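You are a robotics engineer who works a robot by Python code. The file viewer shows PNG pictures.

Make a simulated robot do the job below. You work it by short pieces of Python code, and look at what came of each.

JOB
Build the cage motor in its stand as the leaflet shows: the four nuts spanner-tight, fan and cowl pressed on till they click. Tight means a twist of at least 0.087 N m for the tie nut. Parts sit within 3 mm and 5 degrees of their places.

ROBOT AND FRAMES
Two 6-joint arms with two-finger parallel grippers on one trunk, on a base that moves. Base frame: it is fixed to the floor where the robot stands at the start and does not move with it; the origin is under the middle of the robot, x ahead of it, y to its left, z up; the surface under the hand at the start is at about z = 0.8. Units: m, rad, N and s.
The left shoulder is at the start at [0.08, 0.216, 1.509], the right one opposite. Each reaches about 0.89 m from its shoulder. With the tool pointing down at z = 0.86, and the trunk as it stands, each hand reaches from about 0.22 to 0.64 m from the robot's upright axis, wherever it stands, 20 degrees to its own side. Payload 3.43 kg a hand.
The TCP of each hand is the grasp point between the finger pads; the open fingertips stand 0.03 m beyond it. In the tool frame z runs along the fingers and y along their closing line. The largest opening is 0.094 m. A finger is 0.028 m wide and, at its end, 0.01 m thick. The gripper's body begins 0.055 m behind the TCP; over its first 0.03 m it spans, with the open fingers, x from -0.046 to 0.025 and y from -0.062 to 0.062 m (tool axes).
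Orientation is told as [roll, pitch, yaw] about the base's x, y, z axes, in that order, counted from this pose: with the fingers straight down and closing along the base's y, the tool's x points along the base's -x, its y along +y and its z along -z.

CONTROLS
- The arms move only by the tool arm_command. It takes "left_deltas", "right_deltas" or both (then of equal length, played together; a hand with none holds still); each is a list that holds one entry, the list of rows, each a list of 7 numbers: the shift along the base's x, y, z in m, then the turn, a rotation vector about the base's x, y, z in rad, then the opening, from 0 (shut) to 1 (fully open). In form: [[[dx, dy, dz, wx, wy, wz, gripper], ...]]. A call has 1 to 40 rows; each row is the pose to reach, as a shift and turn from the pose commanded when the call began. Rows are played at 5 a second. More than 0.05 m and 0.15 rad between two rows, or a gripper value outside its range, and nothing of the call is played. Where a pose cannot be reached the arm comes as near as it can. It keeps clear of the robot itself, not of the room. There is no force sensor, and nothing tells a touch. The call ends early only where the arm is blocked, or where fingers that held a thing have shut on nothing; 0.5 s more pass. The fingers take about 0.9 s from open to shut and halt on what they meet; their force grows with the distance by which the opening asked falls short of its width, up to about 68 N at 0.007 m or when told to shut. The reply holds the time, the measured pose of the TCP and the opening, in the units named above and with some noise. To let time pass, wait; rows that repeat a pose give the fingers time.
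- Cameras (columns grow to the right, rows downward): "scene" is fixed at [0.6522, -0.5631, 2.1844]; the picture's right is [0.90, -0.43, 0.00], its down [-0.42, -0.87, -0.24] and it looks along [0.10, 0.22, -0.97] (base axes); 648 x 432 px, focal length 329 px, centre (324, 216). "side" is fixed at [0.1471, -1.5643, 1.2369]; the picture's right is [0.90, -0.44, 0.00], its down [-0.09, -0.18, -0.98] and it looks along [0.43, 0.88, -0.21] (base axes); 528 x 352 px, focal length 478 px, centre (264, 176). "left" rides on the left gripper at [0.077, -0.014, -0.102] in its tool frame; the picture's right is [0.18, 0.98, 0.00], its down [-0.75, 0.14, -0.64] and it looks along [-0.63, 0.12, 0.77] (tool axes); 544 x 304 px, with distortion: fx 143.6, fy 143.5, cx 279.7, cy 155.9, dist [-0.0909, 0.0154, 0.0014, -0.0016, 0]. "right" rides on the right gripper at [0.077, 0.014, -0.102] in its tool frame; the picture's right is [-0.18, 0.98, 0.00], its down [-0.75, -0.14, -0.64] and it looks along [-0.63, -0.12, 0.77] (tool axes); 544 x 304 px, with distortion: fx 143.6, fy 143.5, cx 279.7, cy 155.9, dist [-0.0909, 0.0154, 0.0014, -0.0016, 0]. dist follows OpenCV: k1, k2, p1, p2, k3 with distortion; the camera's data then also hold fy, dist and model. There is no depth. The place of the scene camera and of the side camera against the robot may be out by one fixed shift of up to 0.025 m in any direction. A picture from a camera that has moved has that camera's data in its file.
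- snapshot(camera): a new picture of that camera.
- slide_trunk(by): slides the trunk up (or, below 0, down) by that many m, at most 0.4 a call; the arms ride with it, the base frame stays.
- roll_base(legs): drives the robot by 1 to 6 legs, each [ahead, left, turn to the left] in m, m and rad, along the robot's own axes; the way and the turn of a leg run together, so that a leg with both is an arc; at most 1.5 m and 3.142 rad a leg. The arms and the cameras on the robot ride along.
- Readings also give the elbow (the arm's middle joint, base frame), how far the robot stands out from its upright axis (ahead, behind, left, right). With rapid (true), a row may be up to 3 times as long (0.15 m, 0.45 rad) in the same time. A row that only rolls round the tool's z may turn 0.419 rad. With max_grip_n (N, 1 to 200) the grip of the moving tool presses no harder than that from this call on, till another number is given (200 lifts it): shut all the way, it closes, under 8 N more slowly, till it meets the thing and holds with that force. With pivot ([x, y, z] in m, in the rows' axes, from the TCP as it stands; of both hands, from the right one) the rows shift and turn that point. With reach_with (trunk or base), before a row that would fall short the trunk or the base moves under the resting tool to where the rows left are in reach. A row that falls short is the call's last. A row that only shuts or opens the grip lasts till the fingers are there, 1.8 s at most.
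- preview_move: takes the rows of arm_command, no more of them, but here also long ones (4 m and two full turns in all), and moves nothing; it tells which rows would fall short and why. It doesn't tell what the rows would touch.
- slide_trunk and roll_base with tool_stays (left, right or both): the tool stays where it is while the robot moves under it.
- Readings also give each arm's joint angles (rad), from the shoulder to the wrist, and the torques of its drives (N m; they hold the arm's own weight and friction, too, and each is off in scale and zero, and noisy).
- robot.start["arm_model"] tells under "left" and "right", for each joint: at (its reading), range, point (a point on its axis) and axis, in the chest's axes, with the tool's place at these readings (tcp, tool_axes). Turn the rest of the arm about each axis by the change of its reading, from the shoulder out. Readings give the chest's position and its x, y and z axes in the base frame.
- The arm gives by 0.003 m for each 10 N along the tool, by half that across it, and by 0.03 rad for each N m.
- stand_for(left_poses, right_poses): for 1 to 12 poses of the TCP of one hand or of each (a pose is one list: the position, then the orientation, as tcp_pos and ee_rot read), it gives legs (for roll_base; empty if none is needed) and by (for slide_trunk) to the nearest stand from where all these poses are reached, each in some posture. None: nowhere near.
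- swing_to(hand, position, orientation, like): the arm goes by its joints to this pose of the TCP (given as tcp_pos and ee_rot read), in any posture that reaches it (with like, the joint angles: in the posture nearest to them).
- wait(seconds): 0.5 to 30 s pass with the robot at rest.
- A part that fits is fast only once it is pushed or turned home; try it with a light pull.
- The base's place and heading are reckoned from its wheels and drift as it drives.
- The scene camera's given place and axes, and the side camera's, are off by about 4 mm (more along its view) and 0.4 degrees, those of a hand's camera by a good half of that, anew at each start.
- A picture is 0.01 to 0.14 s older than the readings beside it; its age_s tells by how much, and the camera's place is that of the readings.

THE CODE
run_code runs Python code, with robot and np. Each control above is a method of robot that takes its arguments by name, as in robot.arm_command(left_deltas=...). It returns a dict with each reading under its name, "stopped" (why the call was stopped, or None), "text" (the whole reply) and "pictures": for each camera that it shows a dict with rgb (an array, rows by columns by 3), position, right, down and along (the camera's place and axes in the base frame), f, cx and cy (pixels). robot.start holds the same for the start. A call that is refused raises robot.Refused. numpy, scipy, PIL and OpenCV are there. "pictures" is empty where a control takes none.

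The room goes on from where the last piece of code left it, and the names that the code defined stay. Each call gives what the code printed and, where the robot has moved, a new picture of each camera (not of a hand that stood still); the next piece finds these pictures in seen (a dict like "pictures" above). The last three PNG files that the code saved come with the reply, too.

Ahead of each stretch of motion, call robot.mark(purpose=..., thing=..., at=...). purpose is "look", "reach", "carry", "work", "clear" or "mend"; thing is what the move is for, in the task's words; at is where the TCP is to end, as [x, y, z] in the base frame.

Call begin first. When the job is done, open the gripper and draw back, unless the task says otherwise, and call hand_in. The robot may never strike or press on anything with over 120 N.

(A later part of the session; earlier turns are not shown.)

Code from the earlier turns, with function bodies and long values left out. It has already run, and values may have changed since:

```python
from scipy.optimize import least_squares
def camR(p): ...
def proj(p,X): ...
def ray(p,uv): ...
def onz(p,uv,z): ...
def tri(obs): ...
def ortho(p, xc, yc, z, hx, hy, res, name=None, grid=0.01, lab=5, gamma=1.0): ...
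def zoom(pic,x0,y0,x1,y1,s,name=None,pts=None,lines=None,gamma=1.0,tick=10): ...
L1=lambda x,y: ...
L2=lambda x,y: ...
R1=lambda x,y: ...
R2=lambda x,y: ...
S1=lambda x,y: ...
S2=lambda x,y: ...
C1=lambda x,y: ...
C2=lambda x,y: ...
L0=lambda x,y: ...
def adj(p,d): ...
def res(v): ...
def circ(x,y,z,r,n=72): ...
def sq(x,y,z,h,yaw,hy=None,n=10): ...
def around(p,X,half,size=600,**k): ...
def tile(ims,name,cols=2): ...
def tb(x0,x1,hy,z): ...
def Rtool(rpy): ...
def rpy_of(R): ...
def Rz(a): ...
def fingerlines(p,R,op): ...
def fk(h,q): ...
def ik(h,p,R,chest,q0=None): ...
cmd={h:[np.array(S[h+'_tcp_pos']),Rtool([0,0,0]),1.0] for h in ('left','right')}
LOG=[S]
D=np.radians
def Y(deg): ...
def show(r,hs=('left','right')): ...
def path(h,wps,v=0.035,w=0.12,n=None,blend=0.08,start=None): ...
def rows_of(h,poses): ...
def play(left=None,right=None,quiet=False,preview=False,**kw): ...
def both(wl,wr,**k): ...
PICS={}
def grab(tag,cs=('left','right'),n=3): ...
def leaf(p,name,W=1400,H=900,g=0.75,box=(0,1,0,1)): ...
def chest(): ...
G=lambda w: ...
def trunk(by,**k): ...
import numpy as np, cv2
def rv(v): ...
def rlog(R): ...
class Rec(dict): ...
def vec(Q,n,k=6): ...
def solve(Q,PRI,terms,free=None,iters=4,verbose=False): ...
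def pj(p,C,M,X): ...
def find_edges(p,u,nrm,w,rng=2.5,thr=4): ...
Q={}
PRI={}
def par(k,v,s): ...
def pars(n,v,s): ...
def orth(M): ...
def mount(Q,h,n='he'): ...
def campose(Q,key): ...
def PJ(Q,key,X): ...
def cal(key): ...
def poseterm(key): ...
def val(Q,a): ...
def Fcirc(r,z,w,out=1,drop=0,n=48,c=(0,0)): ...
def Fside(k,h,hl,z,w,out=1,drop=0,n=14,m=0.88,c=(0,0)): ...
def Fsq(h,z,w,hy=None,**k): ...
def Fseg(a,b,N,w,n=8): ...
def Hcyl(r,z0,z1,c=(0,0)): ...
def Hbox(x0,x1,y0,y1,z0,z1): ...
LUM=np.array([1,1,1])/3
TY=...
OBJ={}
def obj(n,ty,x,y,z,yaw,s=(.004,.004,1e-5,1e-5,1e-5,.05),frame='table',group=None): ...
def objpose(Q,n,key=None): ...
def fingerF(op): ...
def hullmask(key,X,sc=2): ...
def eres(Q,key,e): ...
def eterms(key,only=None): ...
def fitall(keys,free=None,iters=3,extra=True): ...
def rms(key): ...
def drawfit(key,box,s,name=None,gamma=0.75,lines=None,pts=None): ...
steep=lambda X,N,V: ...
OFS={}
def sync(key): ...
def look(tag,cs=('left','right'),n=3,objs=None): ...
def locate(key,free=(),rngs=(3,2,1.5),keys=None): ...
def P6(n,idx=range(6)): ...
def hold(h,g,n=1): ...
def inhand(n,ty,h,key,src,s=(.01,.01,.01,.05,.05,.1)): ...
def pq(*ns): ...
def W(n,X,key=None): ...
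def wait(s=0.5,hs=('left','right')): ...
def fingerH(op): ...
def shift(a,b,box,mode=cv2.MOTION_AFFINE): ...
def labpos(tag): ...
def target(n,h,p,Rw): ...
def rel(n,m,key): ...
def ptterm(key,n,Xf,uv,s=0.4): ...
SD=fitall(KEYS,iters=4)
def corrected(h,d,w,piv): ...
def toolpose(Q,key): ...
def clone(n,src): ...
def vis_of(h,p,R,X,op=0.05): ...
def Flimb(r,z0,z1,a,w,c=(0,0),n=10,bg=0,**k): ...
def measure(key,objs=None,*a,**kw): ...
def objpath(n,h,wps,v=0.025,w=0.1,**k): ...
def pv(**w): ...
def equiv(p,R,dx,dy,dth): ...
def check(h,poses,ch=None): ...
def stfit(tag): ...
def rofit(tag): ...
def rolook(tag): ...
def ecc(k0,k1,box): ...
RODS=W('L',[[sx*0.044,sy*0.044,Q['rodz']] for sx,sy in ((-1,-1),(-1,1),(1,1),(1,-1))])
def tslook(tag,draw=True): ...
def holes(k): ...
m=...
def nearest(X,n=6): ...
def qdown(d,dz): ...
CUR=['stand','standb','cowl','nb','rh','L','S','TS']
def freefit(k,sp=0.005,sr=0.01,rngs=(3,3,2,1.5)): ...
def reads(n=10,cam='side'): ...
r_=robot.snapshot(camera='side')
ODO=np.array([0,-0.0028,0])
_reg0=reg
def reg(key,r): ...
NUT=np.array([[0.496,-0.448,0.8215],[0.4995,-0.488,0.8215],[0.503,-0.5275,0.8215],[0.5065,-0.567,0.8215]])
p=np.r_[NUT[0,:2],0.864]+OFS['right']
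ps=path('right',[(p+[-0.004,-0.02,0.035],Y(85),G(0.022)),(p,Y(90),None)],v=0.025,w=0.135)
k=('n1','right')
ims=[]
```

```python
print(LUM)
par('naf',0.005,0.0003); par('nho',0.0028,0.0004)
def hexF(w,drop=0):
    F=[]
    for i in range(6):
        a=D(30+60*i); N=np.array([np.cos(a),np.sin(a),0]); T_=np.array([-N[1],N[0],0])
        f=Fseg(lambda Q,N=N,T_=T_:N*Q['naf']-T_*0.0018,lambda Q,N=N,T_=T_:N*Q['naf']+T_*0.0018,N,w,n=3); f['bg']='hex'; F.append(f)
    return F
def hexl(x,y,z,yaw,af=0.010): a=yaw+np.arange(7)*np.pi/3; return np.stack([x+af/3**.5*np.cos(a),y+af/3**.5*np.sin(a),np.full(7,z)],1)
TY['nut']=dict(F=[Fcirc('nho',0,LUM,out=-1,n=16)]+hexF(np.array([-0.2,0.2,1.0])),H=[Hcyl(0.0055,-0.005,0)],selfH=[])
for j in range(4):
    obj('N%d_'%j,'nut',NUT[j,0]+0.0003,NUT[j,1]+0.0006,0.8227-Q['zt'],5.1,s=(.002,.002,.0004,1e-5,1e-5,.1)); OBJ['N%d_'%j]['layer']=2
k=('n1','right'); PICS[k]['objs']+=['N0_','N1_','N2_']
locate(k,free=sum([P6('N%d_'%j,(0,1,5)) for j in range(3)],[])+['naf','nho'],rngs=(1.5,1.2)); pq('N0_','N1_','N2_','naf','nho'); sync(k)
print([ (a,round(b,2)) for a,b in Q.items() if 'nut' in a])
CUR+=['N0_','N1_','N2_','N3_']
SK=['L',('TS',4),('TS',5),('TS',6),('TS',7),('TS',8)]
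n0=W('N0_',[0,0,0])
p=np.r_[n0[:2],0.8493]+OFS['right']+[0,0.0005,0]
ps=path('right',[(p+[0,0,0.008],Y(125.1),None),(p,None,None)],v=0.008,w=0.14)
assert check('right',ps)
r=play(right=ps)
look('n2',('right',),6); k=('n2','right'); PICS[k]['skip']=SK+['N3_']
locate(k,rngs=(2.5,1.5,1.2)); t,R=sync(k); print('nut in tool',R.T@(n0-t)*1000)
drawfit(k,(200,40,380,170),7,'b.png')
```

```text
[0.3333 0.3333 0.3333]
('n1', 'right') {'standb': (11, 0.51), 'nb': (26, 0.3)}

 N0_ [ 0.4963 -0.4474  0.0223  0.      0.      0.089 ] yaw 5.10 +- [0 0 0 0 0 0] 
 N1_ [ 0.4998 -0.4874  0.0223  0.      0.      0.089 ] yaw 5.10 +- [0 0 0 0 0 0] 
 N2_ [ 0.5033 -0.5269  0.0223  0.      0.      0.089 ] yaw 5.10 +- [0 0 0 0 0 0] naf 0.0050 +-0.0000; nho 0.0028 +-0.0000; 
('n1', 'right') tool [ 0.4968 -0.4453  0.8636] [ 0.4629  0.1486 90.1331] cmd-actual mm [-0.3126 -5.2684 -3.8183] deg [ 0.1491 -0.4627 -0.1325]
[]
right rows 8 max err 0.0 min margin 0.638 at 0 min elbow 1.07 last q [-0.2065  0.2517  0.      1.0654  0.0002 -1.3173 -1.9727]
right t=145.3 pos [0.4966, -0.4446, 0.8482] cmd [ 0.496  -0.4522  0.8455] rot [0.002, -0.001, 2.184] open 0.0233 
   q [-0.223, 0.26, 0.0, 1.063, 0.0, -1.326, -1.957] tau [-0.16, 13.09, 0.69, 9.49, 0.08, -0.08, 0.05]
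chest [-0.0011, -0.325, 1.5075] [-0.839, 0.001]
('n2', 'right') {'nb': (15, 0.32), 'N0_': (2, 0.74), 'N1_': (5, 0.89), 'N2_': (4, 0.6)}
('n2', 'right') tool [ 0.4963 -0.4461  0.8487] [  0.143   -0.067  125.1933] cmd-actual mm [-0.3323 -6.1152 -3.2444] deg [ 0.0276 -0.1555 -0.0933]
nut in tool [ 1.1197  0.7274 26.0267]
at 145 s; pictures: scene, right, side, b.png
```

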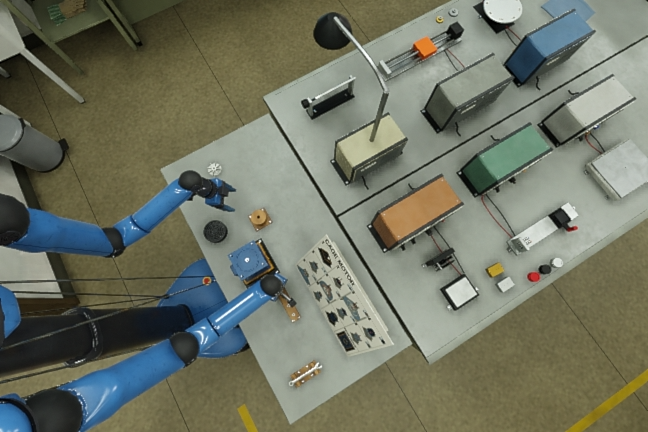

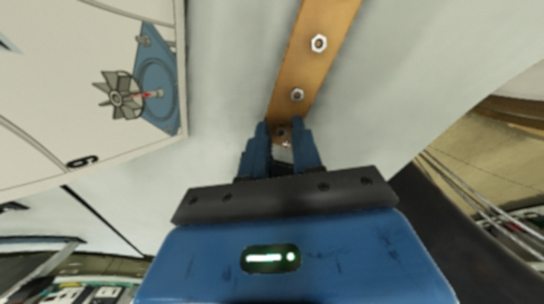

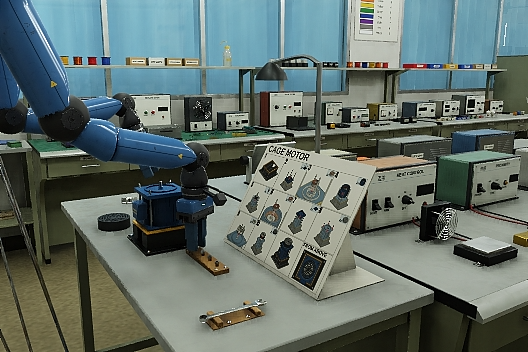

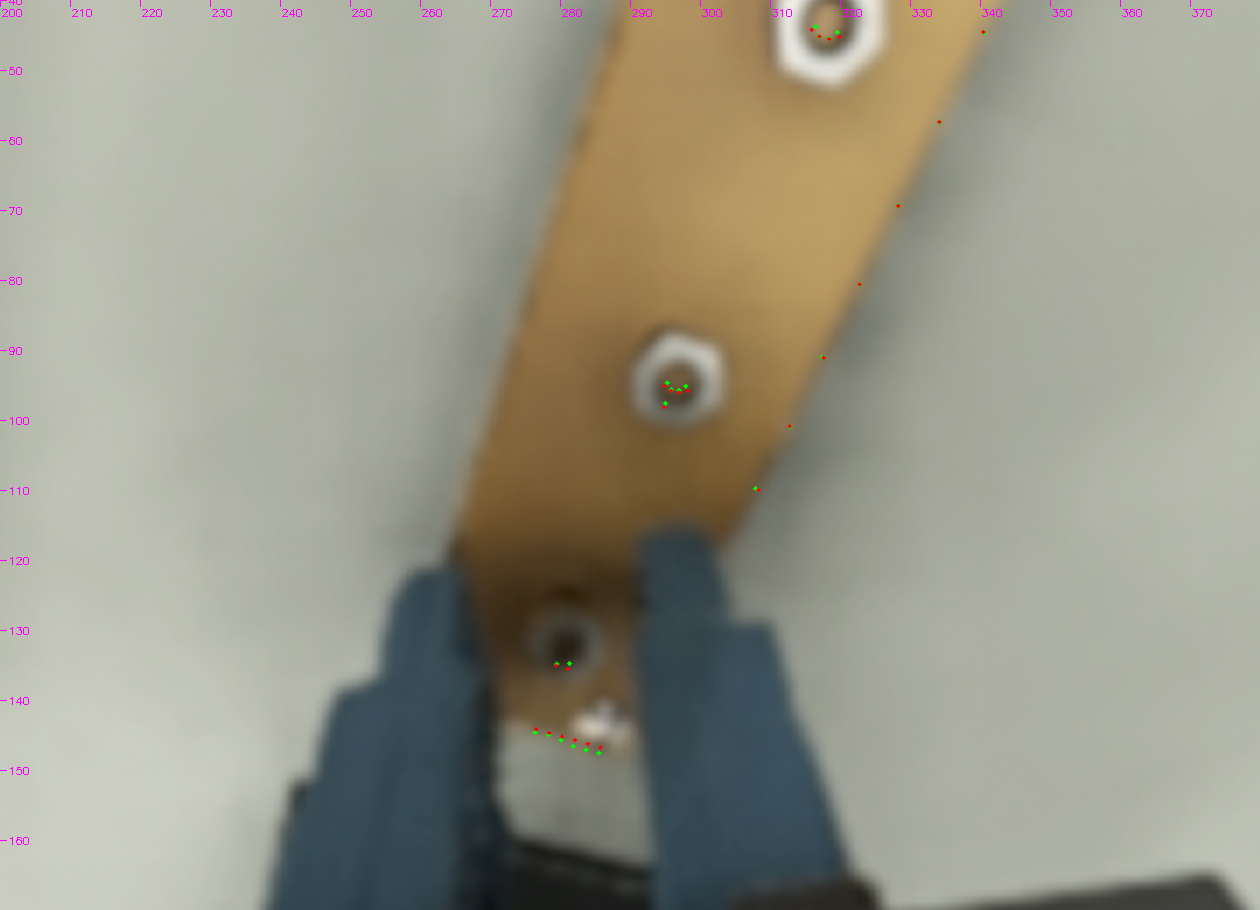

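```python
from scipy.ndimage import gaussian_filter
for n in ('N0_','N1_','N2_','N3_'): CUR.remove(n)
for k in (('n1','right'),('n2','right')):
    PICS[k]['objs']=list(CUR); locate(k,rngs=(2.5,1.5)); sync(k)
def patch(p,X,half):
    u=proj(p,np.array(X)).round().astype(int); x0,y0=max(u[0]-half,0),max(u[1]-half,0); x1,y1=min(u[0]+half+1,544),min(u[1]+half+1,304); S=3
    uu,vv=np.meshgrid(x0+(np.arange((x1-x0)*S)-1)/S,y0+(np.arange((y1-y0)*S)-1)/S)
    d=ray(p,np.stack([uu,vv],-1)); im=(p['f32'] if 'f32' in p else p['rgb'].astype(float))[y0:y1,x0:x1]
    return d,im,np.stack([uu,vv],-1)[1::3,1::3]
def soft(sd,w=0.00018): return 0.5-0.5*np.tanh(sd/w)
def hexsd(x,y,yaw,af): return np.max([np.abs(x*np.cos(yaw+D(30+60*i))+y*np.sin(yaw+D(30+60*i))) for i in range(3)],0)-af/2
def nutfit(key,X,yaw,free=(0,1,3),af=0.010,th=0.005,rh=0.0029,sig=0.9,rod=None,rad=0.0078,wfun=None):
    p=cal(key); C=p['position']; sc=np.linalg.norm(proj(p,X+[0.001,0,0])-proj(p,X))+np.linalg.norm(proj(p,X+[0,0.001,0])-proj(p,X)); d,im,uv=patch(p,X,int(sc*5+4))
    at=lambda z:(C+d*((z-C[2])/d[...,2])[...,None])[...,:2]
    P0=at(X[2])[1::3,1::3]; wt=(np.linalg.norm(P0-X[:2],axis=-1)<rad)
    if wfun is not None: wt&=wfun(P0)
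    lin=(im/255)**1.6
    v0=np.array([X[0]*1e3,X[1]*1e3,X[2]*1e3,yaw*10,af*1e3,rh*1e3,sig,th*1e3]); free=list(free)
    def model(v):
        c=v[:2]/1e3; z=v[2]/1e3; ya=v[3]/10; P_=at(z)-c; top=soft(hexsd(P_[...,0],P_[...,1],ya,v[4]/1e3)); hole=soft(np.linalg.norm(P_,axis=-1)-v[5]/1e3)
        sil=np.max([soft(hexsd(*np.moveaxis(at(z-t_)-c,-1,0),ya,v[4]/1e3)) for t_ in np.linspace(0,v[7]/1e3,6)],0)
        if rod is None:
            low=soft(np.linalg.norm(at(z-v[7]/1e3)-c,axis=-1)-v[5]/1e3)*hole
            ped=np.max([soft(np.linalg.norm(at(z-t_)-c,axis=-1)-0.0042) for t_ in np.linspace(0.005,0.013,6)],0)*(1-sil)
            L_=[top-hole,sil-top,hole,low,ped]
        else:
            rt=soft(np.linalg.norm(at(rod)-c,axis=-1)-0.0024); rs=np.max([soft(np.linalg.norm(at(t_)-c,axis=-1)-0.0029) for t_ in np.linspace(z,max(rod-0.0005,z),8)],0); rt=rt*rs
            L_=[top*(1-rs),(sil-top)*(1-rs),rs,rt]
        Am=np.stack([gaussian_filter(l,3*abs(v[6]))[1::3,1::3] for l in L_]+[np.ones(wt.shape),(P0[...,0]-X[0])*100,(P0[...,1]-X[1])*100],-1)
        a=Am[wt]; co=np.linalg.solve(a.T@a+1e-3*np.eye(a.shape[1]),a.T@lin[wt]); return Am@co
    def f(x):
        v=v0.copy(); v[free]=x; return (model(v)-lin)[wt].ravel()/lin[wt].std()
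    s=least_squares(f,v0[free],diff_step=None,x_scale=1.0,jac=lambda x:np.stack([(f(x+e*0.02)-f(x-e*0.02))/0.04 for e in np.eye(len(x))],1),max_nfev=25)
    v=v0.copy(); v[free]=s.x; mo=np.clip(model(v),0,1)**(1/1.6)*255; mo[~wt]=0
    vis=np.concatenate([im,mo],0); vis=np.clip(vis*230/im[wt].max(),0,255); vis=cv2.resize(vis.astype(np.uint8),(260,520),interpolation=cv2.INTER_CUBIC)
    return dict(X=v[:3]/1e3,yaw=v[3]/10,v=v,rms=np.sqrt(np.mean(s.fun**2)),vis=vis)
ims=[]; NF={}
for k in (('n1','right'),('n2','right')):
    for j in range(3):
        o=nutfit(k,W('N%d_'%j,[0,0,0]),D(5.1),free=(0,1,3,4,5,6)); NF[k,j]=o; ims.append(o['vis']); print(k,j,o['v'].round(2),'yaw',np.degrees(o['yaw']).round(1),o['rms'].round(3))
tile(ims,'a.png',6)
t,R=toolpose(Q,k); print('nut in tool',R.T@(NF[k,0]['X']-t)*1000, (NF[k,0]['X']-t)*1000)
for k in (('n1','right'),('n2','right')): print([np.linalg.norm(NF[k,j]['X']-NF[k,j+1]['X']).round(5) for j in (0,1)])
```

```text
('n1', 'right') {'standb': (11, 0.51), 'nb': (27, 0.31)}
('n1', 'right') tool [ 0.4968 -0.4453  0.8636] [ 0.4629  0.1491 90.135 ] cmd-actual mm [-0.3004 -5.2627 -3.8241] deg [ 0.1496 -0.4627 -0.1344]
('n2', 'right') {'standb': (3, 0.87), 'nb': (15, 0.21)}
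('n2', 'right') tool [ 0.4964 -0.4471  0.8487] [  0.1561  -0.0442 125.1971] cmd-actual mm [-0.4477 -5.0824 -3.2386] deg [ 0.0537 -0.153  -0.0972]
('n1', 'right') 0 [ 496.18 -447.5   822.7     0.63   10.4     3.39    1.16    5.  ] yaw 3.6 0.109
('n1', 'right') 1 [ 499.69 -487.29  822.7     0.43   10.35    3.42    0.85    5.  ] yaw 2.4 0.15
('n1', 'right') 2 [ 503.14 -526.92  822.7     0.92    9.98    3.41    1.11    5.  ] yaw 5.3 0.125
('n2', 'right') 0 [ 496.16 -446.34  822.7     1.74   14.41    2.25    2.35    5.  ] yaw 10.0 0.25
('n2', 'right') 1 [ 499.31 -486.68  822.7     0.43    8.49    3.94    1.26    5.  ] yaw 2.5 0.325
('n2', 'right') 2 [ 503.04 -526.61  822.7     0.91   10.37    3.26    0.92    5.  ] yaw 5.2 0.136
nut in tool [-0.7453 -0.2728 26.0203] [ -0.2761   0.7418 -26.0203]
[np.float64(0.03995), np.float64(0.03977)]
[np.float64(0.04046), np.float64(0.0401)]
at 145 s; pictures: a.png
```

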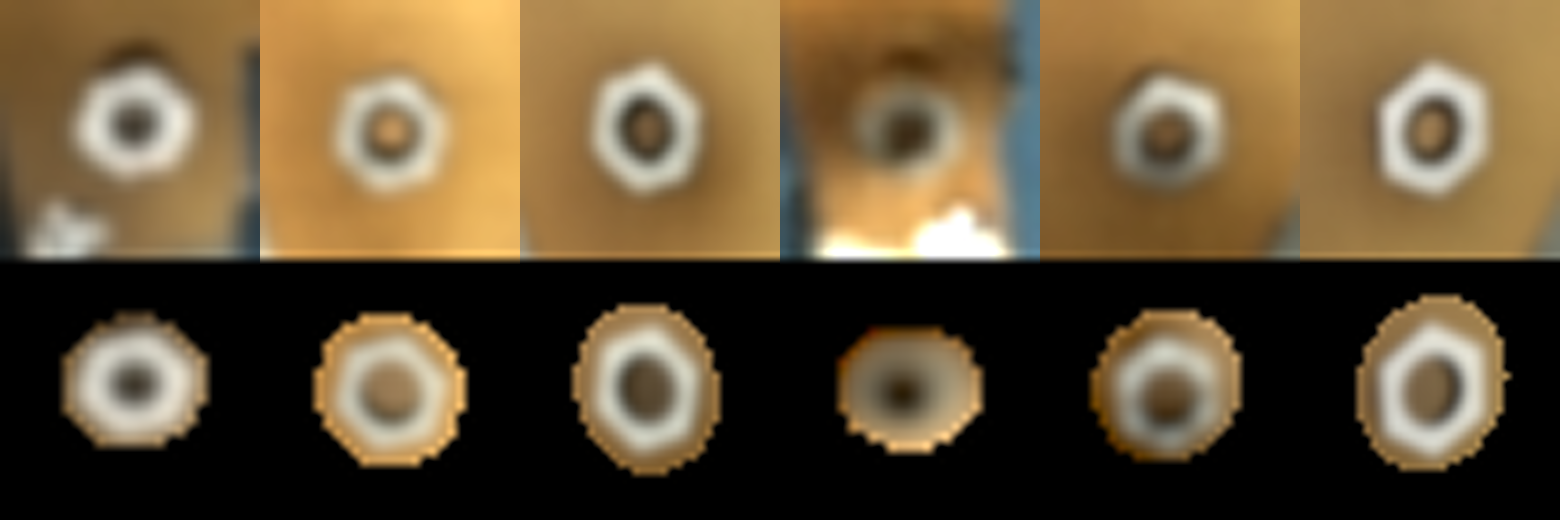

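```python
r=play(right=hold('right',0.0,1),max_grip_n=10)
look('n3',('right',),6); k=('n3','right'); PICS[k]['skip']=SK
locate(k,rngs=(2.5,1.5)); t,R=sync(k)
ims=[zoom(cal(('n2','right')),260,110,300,150,15,gamma=0.6),zoom(cal(k),260,110,300,150,15,gamma=0.6)]
tile(ims,'a.png',2)
# does a roll row allow a shift along z?
for dz in (0,-0.0002):
    try: print(robot.preview_move(right_deltas=[[[0,0,0.02,0,0,0,0],[0,0,0.02+dz,0,0,-0.4,0]]])['text'][:300])
    except Exception as e: print(e)
```

```text
right t=146.7 pos [0.4965, -0.4443, 0.8478] cmd [ 0.496  -0.4522  0.8455] rot [0.004, -0.001, 2.184] open 0.0092 
   q [-0.223, 0.262, 0.0, 1.059, 0.0, -1.325, -1.957] tau [-0.31, 13.94, 0.65, 8.89, 0.11, -0.09, -0.05]
chest [-0.0013, -0.325, 1.5075] [-0.839, 0.001]
('n3', 'right') {'standb': (4, 0.13), 'nb': (10, 0.2)}
('n3', 'right') tool [ 0.4964 -0.4466  0.8485] [  0.2151  -0.0628 125.1889] cmd-actual mm [-0.3872 -5.5627 -3.0507] deg [ 0.0724 -0.2121 -0.089 ]
every row is in reach
every row is in reach
at 147 s; pictures: scene, right, side, a.png
```

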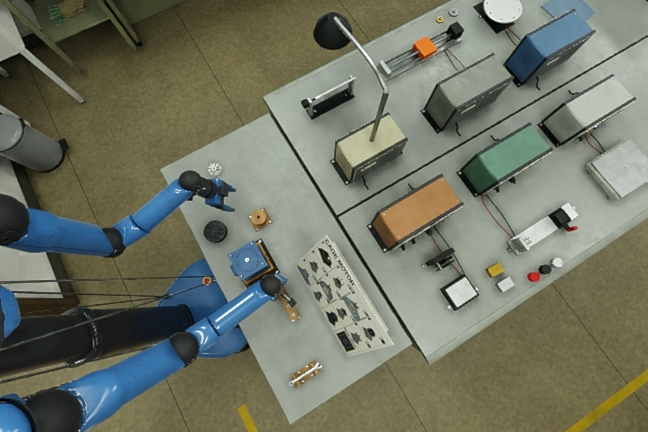

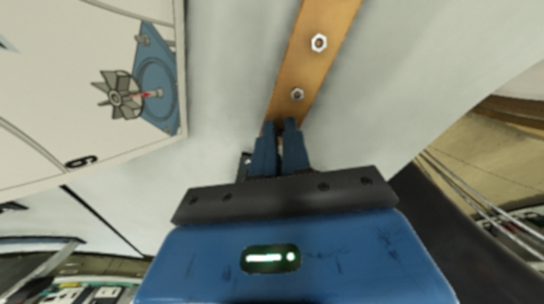

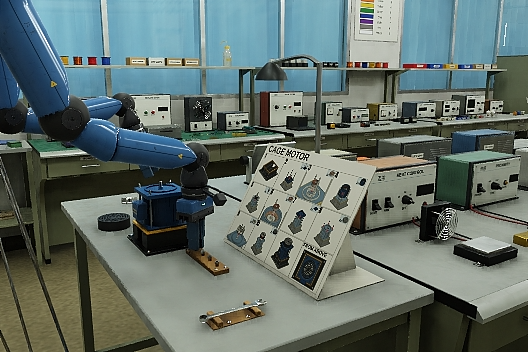

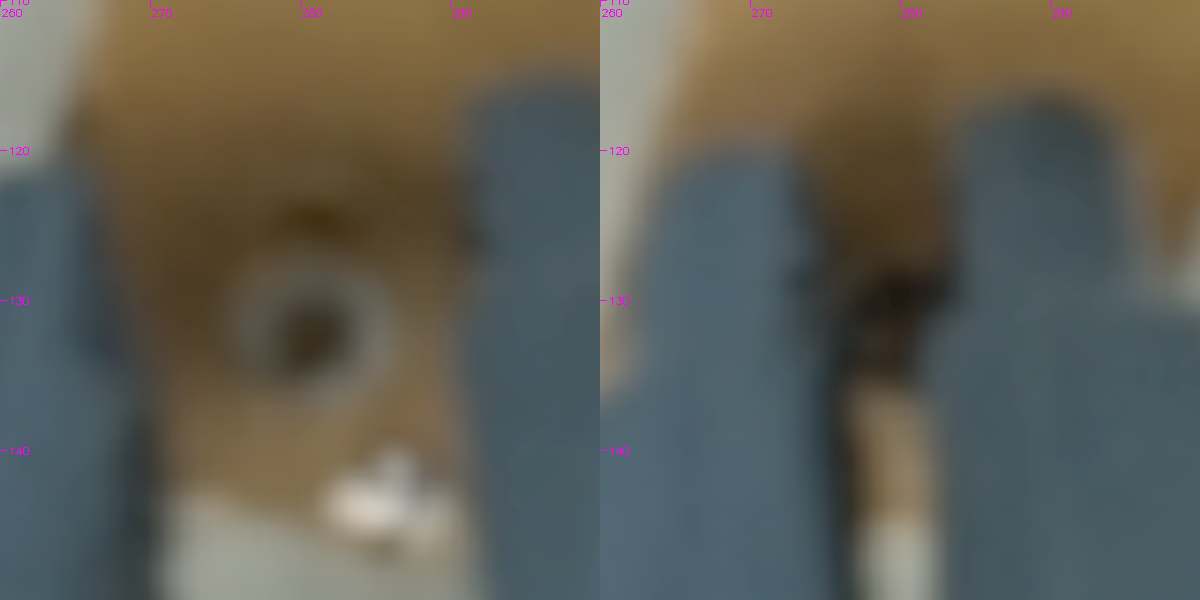

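```python
robot.mark(purpose='carry',thing='tie nut',at=[float(RODS[1,0]),float(RODS[1,1]),0.992])
OFS['right']=np.array([-0.0003,-0.0050,-0.0035])
c0=cmd['right'][0].copy(); p=np.r_[RODS[1,:2],0.997]+OFS['right']
ps=path('right',[(c0+[0,0,0.03],None,None),(c0+[-0.005,0.005,0.165],Y(160),None),(p+[0,0,0.022],Y(200),None),(p,None,None)],v=0.028,w=0.13)
assert check('right',ps); print(np.array([p for p,_,_ in ps]).round(3))
r=play(right=ps)
TY['ts2']=dict(TY['ts'],F=TY['ts']['F'][:4]); OBJ['TS']['ty']='ts2'
def rlook(tag,n=5,left=True):
    look(tag,('right','left') if left else ('right',),n); k=(tag,'right'); PICS[k]['skip']=SK; ks=[k]
    if left: PICS[tag,'left']['skip']=SK; ks.append((tag,'left'))
    locate(None,keys=ks,rngs=(3,2.5,1.5)); return sync(k)
t,R=rlook('n4'); k=('n4','right'); print('nut-rod mm',(t+R@[0,0,0.031]-RODS[1])*1000)
drawfit(k,(150,0,400,170),5.5,'a.png',lines=[circ(*x,0.0025) for x in RODS]+[W('TS',circ(0,0,0.0215,0.0437))])
zoom(cal(('n4','left')),0,80,120,170,10,'b.png',gamma=0.8,lines=[circ(*RODS[1],0.0025),circ(*(t+R@[0,0,0.031]),0.005)])
```

```text
right rows 16 max err 0.0 min margin 0.118 at 12 min elbow 1.11 last q [-0.6918  0.159   0.      1.6618  0.0003 -1.821  -2.7945]
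[[ 0.496 -0.452  0.855]
 [ 0.496 -0.452  0.875]
 [ 0.495 -0.451  0.902]
 [ 0.494 -0.45   0.929]
 [ 0.493 -0.449  0.956]
 [ 0.492 -0.448  0.982]
 [ 0.489 -0.443  1.004]
 [ 0.478 -0.425  1.011]
 [ 0.465 -0.401  1.012]
 [ 0.452 -0.378  1.013]
 [ 0.439 -0.354  1.013]
 [ 0.426 -0.331  1.014]
 [ 0.413 -0.308  1.015]
 [ 0.402 -0.287  1.012]
 [ 0.397 -0.279  1.001]
 [ 0.396 -0.278  0.994]]
right t=150.3 pos [0.397, -0.2707, 0.9974] cmd [ 0.3964 -0.2775  0.9935] rot [0.005, -0.003, -2.79] open 0.0092 
   q [-0.707, 0.182, 0.0, 1.644, -0.003, -1.827, -2.784] tau [0.01, 11.67, 0.39, 10.26, 0.12, -0.08, 0.01]
chest [-0.0014, -0.3252, 1.5075] [-0.839, 0.001]
('n4', 'right') {'stand': (14, 0.68), 'standb': (17, 0.27), 'cowl': (48, 0.2), 'nb': (27, 0.17), 'rh': (8, 0.11), 'TS': (48, 0.23)}
('n4', 'left') {'stand': (10, 0.48), 'standb': (30, 0.33), 'cowl': (10, 0.28), 'rh': (19, 0.41), 'S': (20, 0.16), 'TS': (27, 0.41), 'fing': (27, 0.13)}
('n4', 'right') tool [ 0.3972 -0.2726  0.9979] [   0.3075   -0.1074 -159.7978] cmd-actual mm [-0.8291 -4.9537 -4.3538] deg [ 0.3256  0.0048 -0.2025]
nut-rod mm [ 0.532  -0.2225  6.0616]
at 150 s; pictures: scene, right, side, a.png, b.png
```

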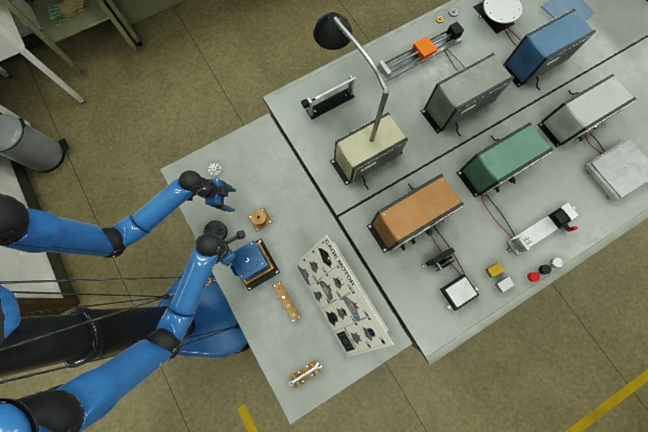

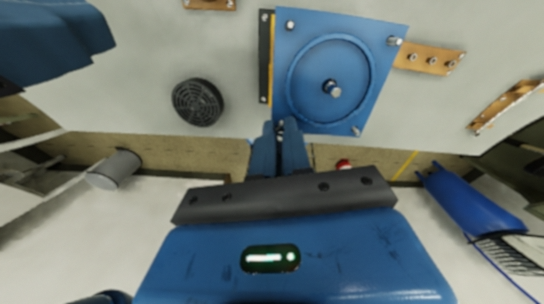

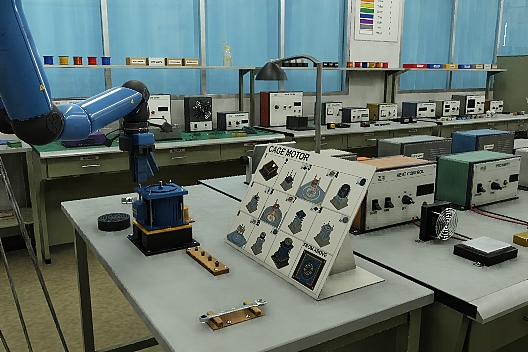

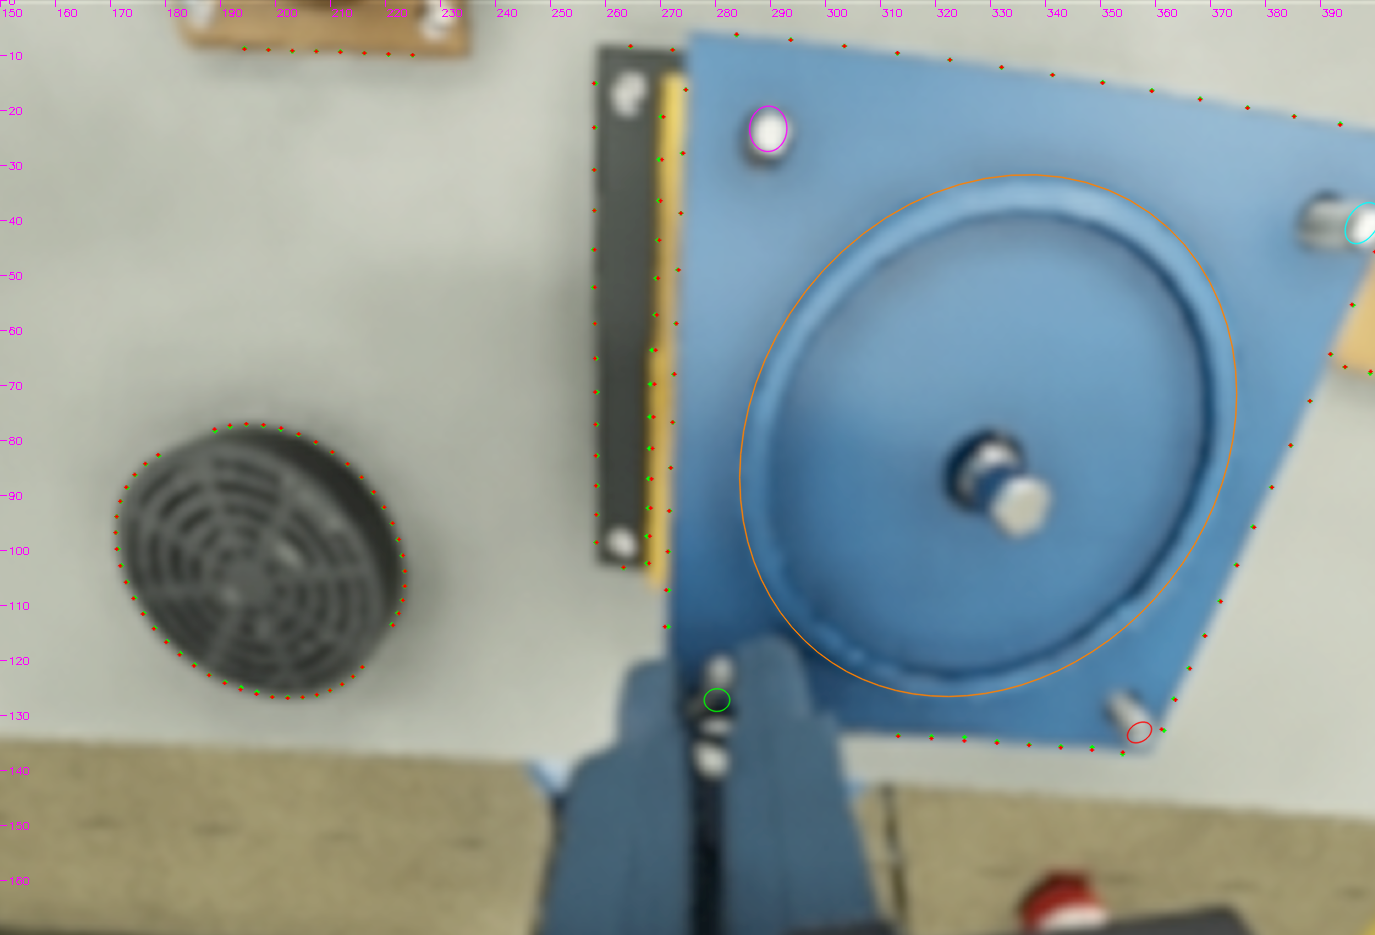

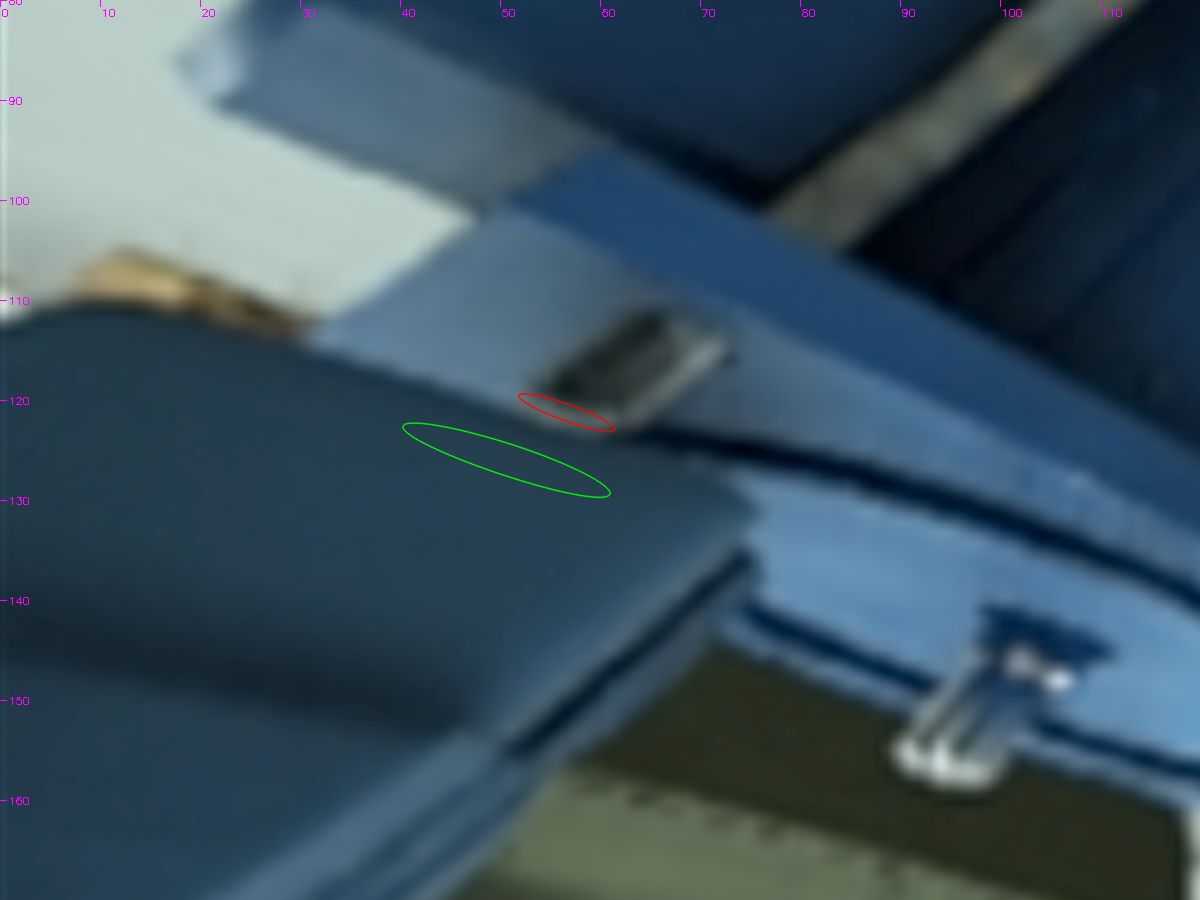

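```python
c0=cmd['right'][0].copy()
r=play(right=path('right',[(c0+[-0.0004,0.0001,-0.003],None,None),(c0+[-0.0004,0.0001,-0.009],None,None)],v=0.004))
t,R=rlook('n5'); k=('n5','right'); print('nut-rod mm',(t+R@[0,0,0.031]-RODS[1])*1000)
tile([zoom(cal(('n4','right')),260,110,300,150,15,gamma=0.6),zoom(cal(k),260,110,300,150,15,gamma=0.6),zoom(cal(('n5','left')),20,85,100,145,7.5,gamma=0.7)],'a.png',3)
```

```text
right t=151.6 pos [0.3961, -0.2703, 0.9864] cmd [ 0.396  -0.2774  0.9845] rot [0.005, -0.003, -2.79] open 0.0092 
   q [-0.705, 0.176, 0.0, 1.62, -0.003, -1.798, -2.784] tau [-0.17, 12.36, 0.31, 9.96, -0.02, 0.0, 0.03]
chest [-0.0014, -0.325, 1.5075] [-0.839, 0.001]
('n5', 'right') {'stand': (14, 0.82), 'standb': (17, 0.23), 'cowl': (48, 0.25), 'nb': (26, 0.17), 'rh': (8, 0.22), 'TS': (45, 0.24)}
('n5', 'left') {'stand': (10, 0.26), 'standb': (30, 0.3), 'cowl': (10, 0.32), 'rh': (19, 0.42), 'S': (22, 0.19), 'TS': (20, 0.42), 'fing': (27, 0.12)}
('n5', 'right') tool [ 0.3968 -0.2729  0.988 ] [   0.2895   -0.1064 -159.8313] cmd-actual mm [-0.824  -4.5038 -3.5256] deg [ 0.3084 -0.0005 -0.1689]
nut-rod mm [ 0.1239 -0.563  -3.7666]
at 152 s; pictures: scene, right, side, a.png
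```

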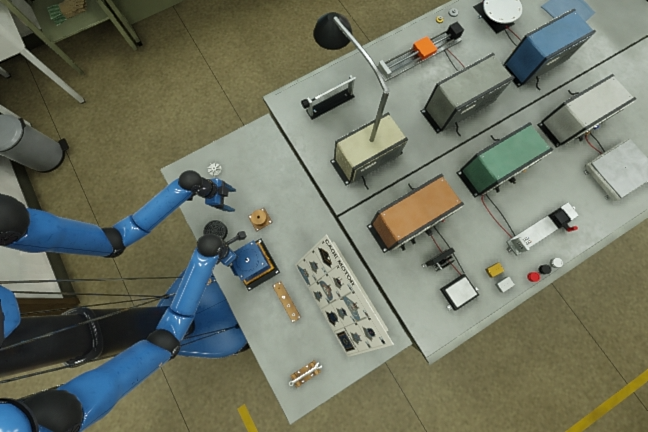

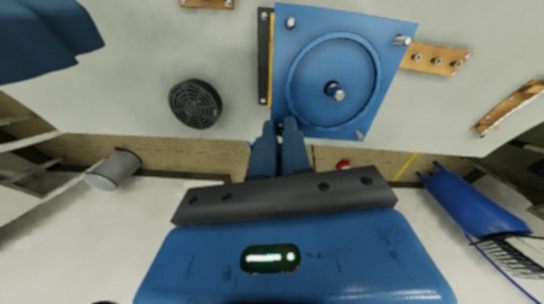

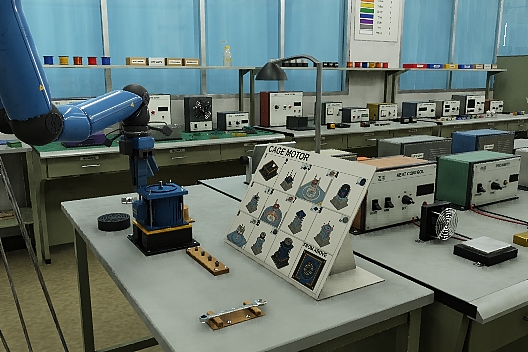

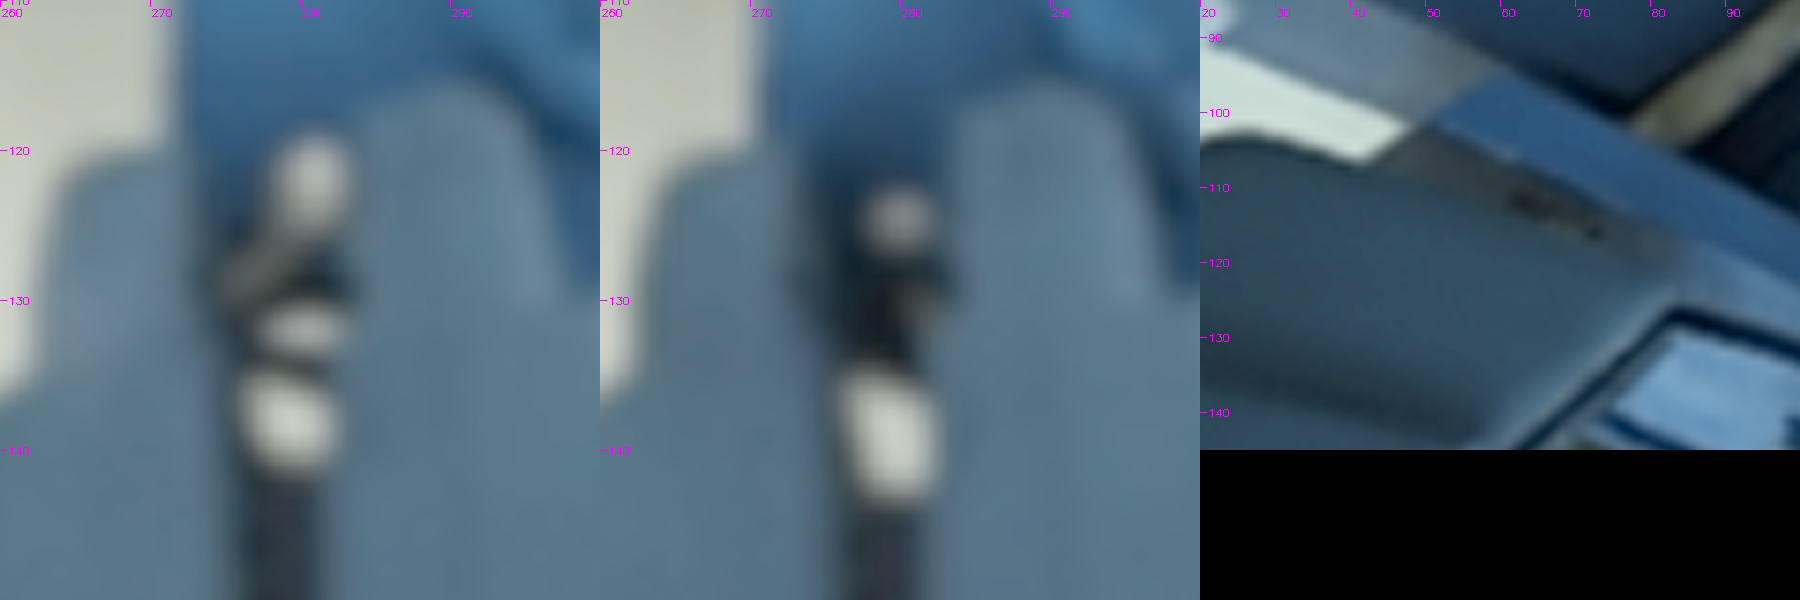

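```python
c0=cmd['right'][0].copy()
r=play(right=path('right',[(c0+[0,0.0003,-0.003],None,None)],v=0.002))
t,R=rlook('n6'); k=('n6','right'); print('nut-rod mm',(t+R@[0,0,0.031]-RODS[1])*1000)
tile([zoom(cal(k),260,110,300,150,15,gamma=0.6),zoom(cal(('n6','left')),20,85,100,145,7.5,gamma=0.7)],'a.png',2)
```

```text
right t=152.2 pos [0.3959, -0.2693, 0.9844] cmd [ 0.396  -0.2771  0.9815] rot [0.005, -0.003, -2.79] open 0.0092 
   q [-0.707, 0.175, 0.0, 1.613, -0.003, -1.791, -2.784] tau [-0.11, 12.56, 0.64, 10.25, -0.01, 0.0, 0.01]
chest [-0.0009, -0.3248, 1.5077] [-0.839, 0.001]
('n6', 'right') {'stand': (14, 0.77), 'standb': (17, 0.19), 'cowl': (48, 0.2), 'nb': (26, 0.25), 'rh': (8, 0.17), 'TS': (44, 0.25)}
('n6', 'left') {'stand': (10, 0.25), 'standb': (30, 0.27), 'cowl': (10, 0.47), 'rh': (19, 0.49), 'S': (20, 0.22), 'TS': (21, 0.47), 'fing': (27, 0.12)}
('n6', 'right') tool [ 0.3966 -0.2729  0.9855] [   0.2415   -0.0843 -159.8241] cmd-actual mm [-0.6365 -4.2359 -4.0431] deg [ 0.2557  0.0038 -0.1761]
nut-rod mm [-0.0613 -0.5025 -6.2493]
at 152 s; pictures: scene, side, a.png
```

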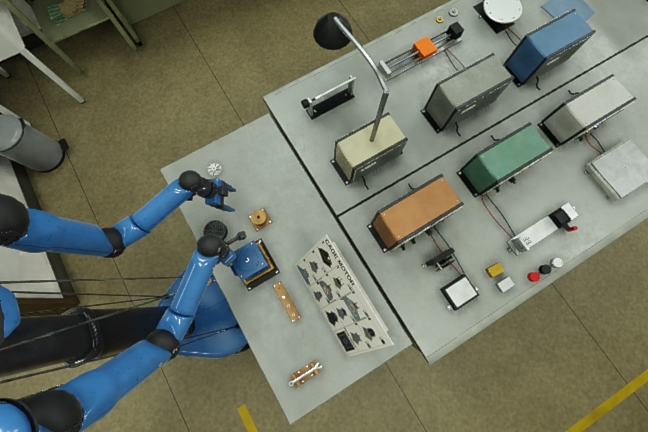

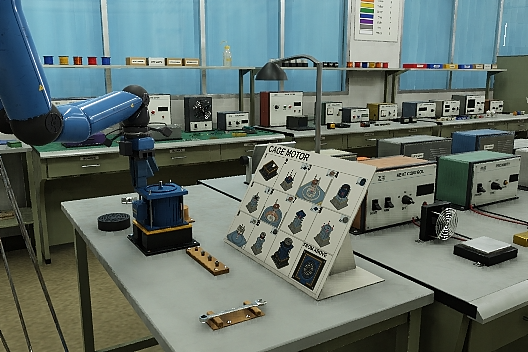

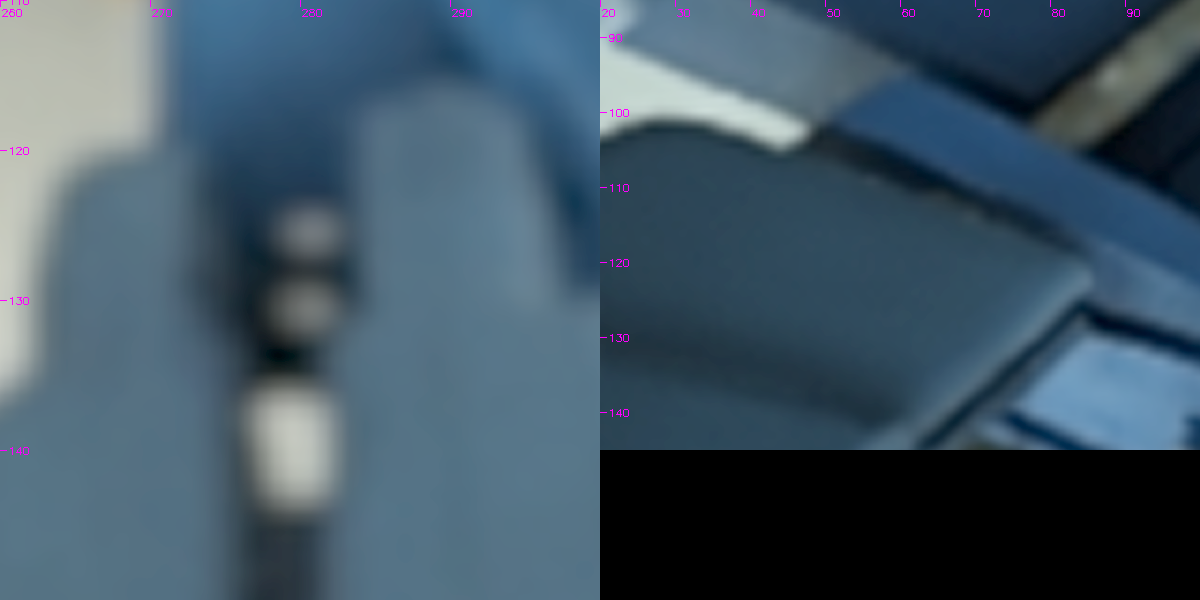

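```python
c0=cmd['right'][0].copy()
r=play(right=path('right',[(c0+[0,0.0,-0.003],None,None)],v=0.002))
t,R=rlook('n7'); k=('n7','right'); print('nut-rod mm',(t+R@[0,0,0.031]-RODS[1])*1000)
tile([zoom(cal(k),260,110,300,150,15,gamma=0.6),zoom(cal(('n7','left')),20,85,100,145,7.5,gamma=0.7)],'a.png',2)
```

```text
right t=152.9 pos [0.3957, -0.2689, 0.984] cmd [ 0.396  -0.2771  0.9785] rot [0.008, -0.001, -2.79] open 0.0092 
   q [-0.709, 0.176, 0.0, 1.607, -0.007, -1.785, -2.782] tau [-0.96, 11.42, 0.57, 7.61, 0.13, 0.38, 0.01]
chest [-0.0028, -0.3252, 1.5086] [-0.839, 0.001]
('n7', 'right') {'stand': (14, 0.65), 'standb': (17, 0.21), 'cowl': (48, 0.26), 'nb': (26, 0.18), 'rh': (8, 0.26), 'TS': (44, 0.3)}
('n7', 'left') {'stand': (10, 0.36), 'standb': (30, 0.21), 'cowl': (10, 0.29), 'rh': (19, 0.54), 'S': (24, 0.17), 'TS': (22, 0.42), 'fing': (27, 0.13)}
('n7', 'right') tool [ 0.3964 -0.2724  0.9853] [   0.4207    0.0348 -159.8802] cmd-actual mm [-0.46   -4.7451 -6.798 ] deg [ 0.3833  0.177  -0.1196]
nut-rod mm [-0.144  -0.0622 -6.4938]
at 153 s; pictures: scene, side, a.png
```

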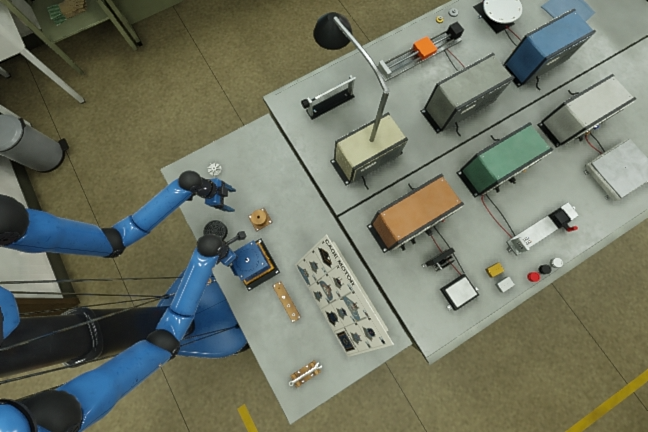

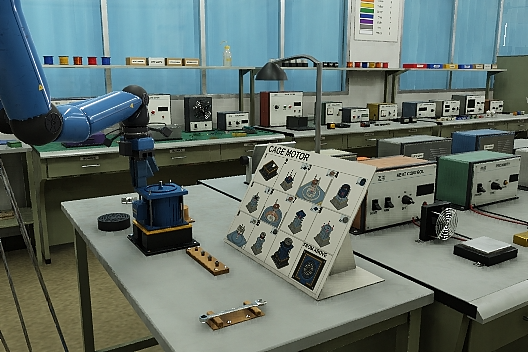

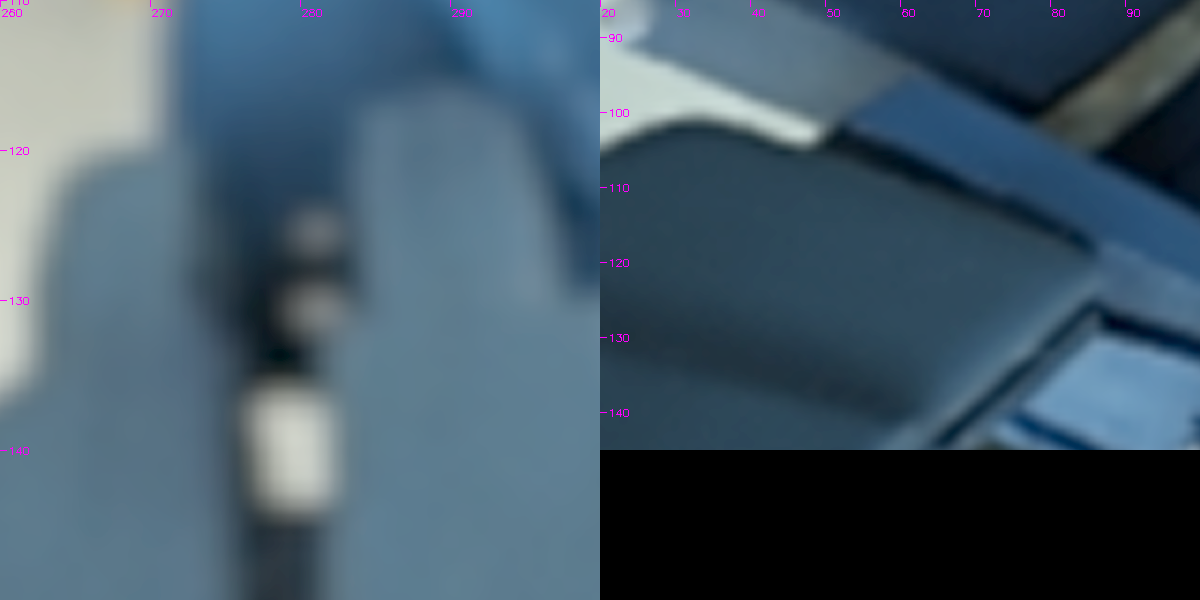

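```python
robot.mark(purpose='work',thing='tie nut',at=[float(RODS[1,0]),float(RODS[1,1]),0.983])
def yawnow(h='right'):
    y=rpy_of(cmd[h][1])[2]; q=LOG[-1][h+'_joint angles']; ref=-(q[0]+q[6]); return np.degrees(y+2*np.pi*np.round((ref-y)/(2*np.pi)))
def rollsteps(deg,w=0.41):
    a=abs(D(deg)); n=int(np.ceil(max(a-0.28,0)/w)); st=np.r_[0.14,np.full(n,(a-0.28)/max(n,1)),0.14] if a>0.28 else np.full(2,a/2)
    return st*np.sign(deg)
def playraw(h,rows,quiet=False,**kw):
    r=robot.arm_command(**{h+'_deltas':[[[float(x) for x in w] for w in rows]]},**kw); w=np.array(rows[-1],float)
    cmd[h]=[cmd[h][0]+w[:3],rv(w[3:6])@cmd[h][1],w[6]]
    r['cmd']={a:[cmd[a][0].copy(),cmd[a][1].copy(),cmd[a][2]] for a in cmd}; LOG.append(r)
    if not quiet or r['stopped']: show(r,[h])
    if r['stopped']: print(r['text'])
    return r
a=np.cumsum(rollsteps(-283))
rows=[[0,0,0.0007,0,0,x,0] for x in a]
r=playraw('right',rows,max_grip_n=8)
t,R=rlook('n8'); k=('n8','right'); print('nut-rod mm',(t+R@[0,0,0.031]-RODS[1])*1000,yawnow())
tile([zoom(cal(k),260,110,300,150,15,gamma=0.6),zoom(cal(('n8','left')),30,95,90,135,15,gamma=0.6)],'a.png',2)
```

```text
right t=156.0 pos [0.3969, -0.2699, 0.982] cmd [ 0.396  -0.2771  0.9792] rot [0.002, -0.006, -1.442] open 0.0092 
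   q [-0.707, 0.173, 0.0, 1.609, -0.005, -1.784, 2.152] tau [-0.44, 13.48, 0.46, 10.08, 0.16, -0.28, 0.13]
chest [-0.0008, -0.3247, 1.508] [-0.839, 0.001]
('n8', 'right') {'stand': (6, 0.49), 'standb': (21, 0.17), 'cowl': (12, 0.11), 'rh': (11, 0.32), 'S': (11, 0.57), 'TS': (9, 0.36)}
('n8', 'left') {'stand': (10, 0.29), 'standb': (30, 0.2), 'cowl': (10, 0.55), 'rh': (19, 0.38), 'S': (27, 0.29), 'TS': (20, 0.41), 'fing': (27, 0.14)}
('n8', 'right') tool [ 0.3965 -0.2716  0.9826] [  0.1205  -0.3706 -82.4964] cmd-actual mm [-0.5    -5.5154 -3.4056] deg [ 0.3524  0.1663 -0.504 ]
nut-rod mm [-0.1092  0.7251 -9.1864] -83.00000000000001
at 156 s; pictures: scene, right, side, a.png
```

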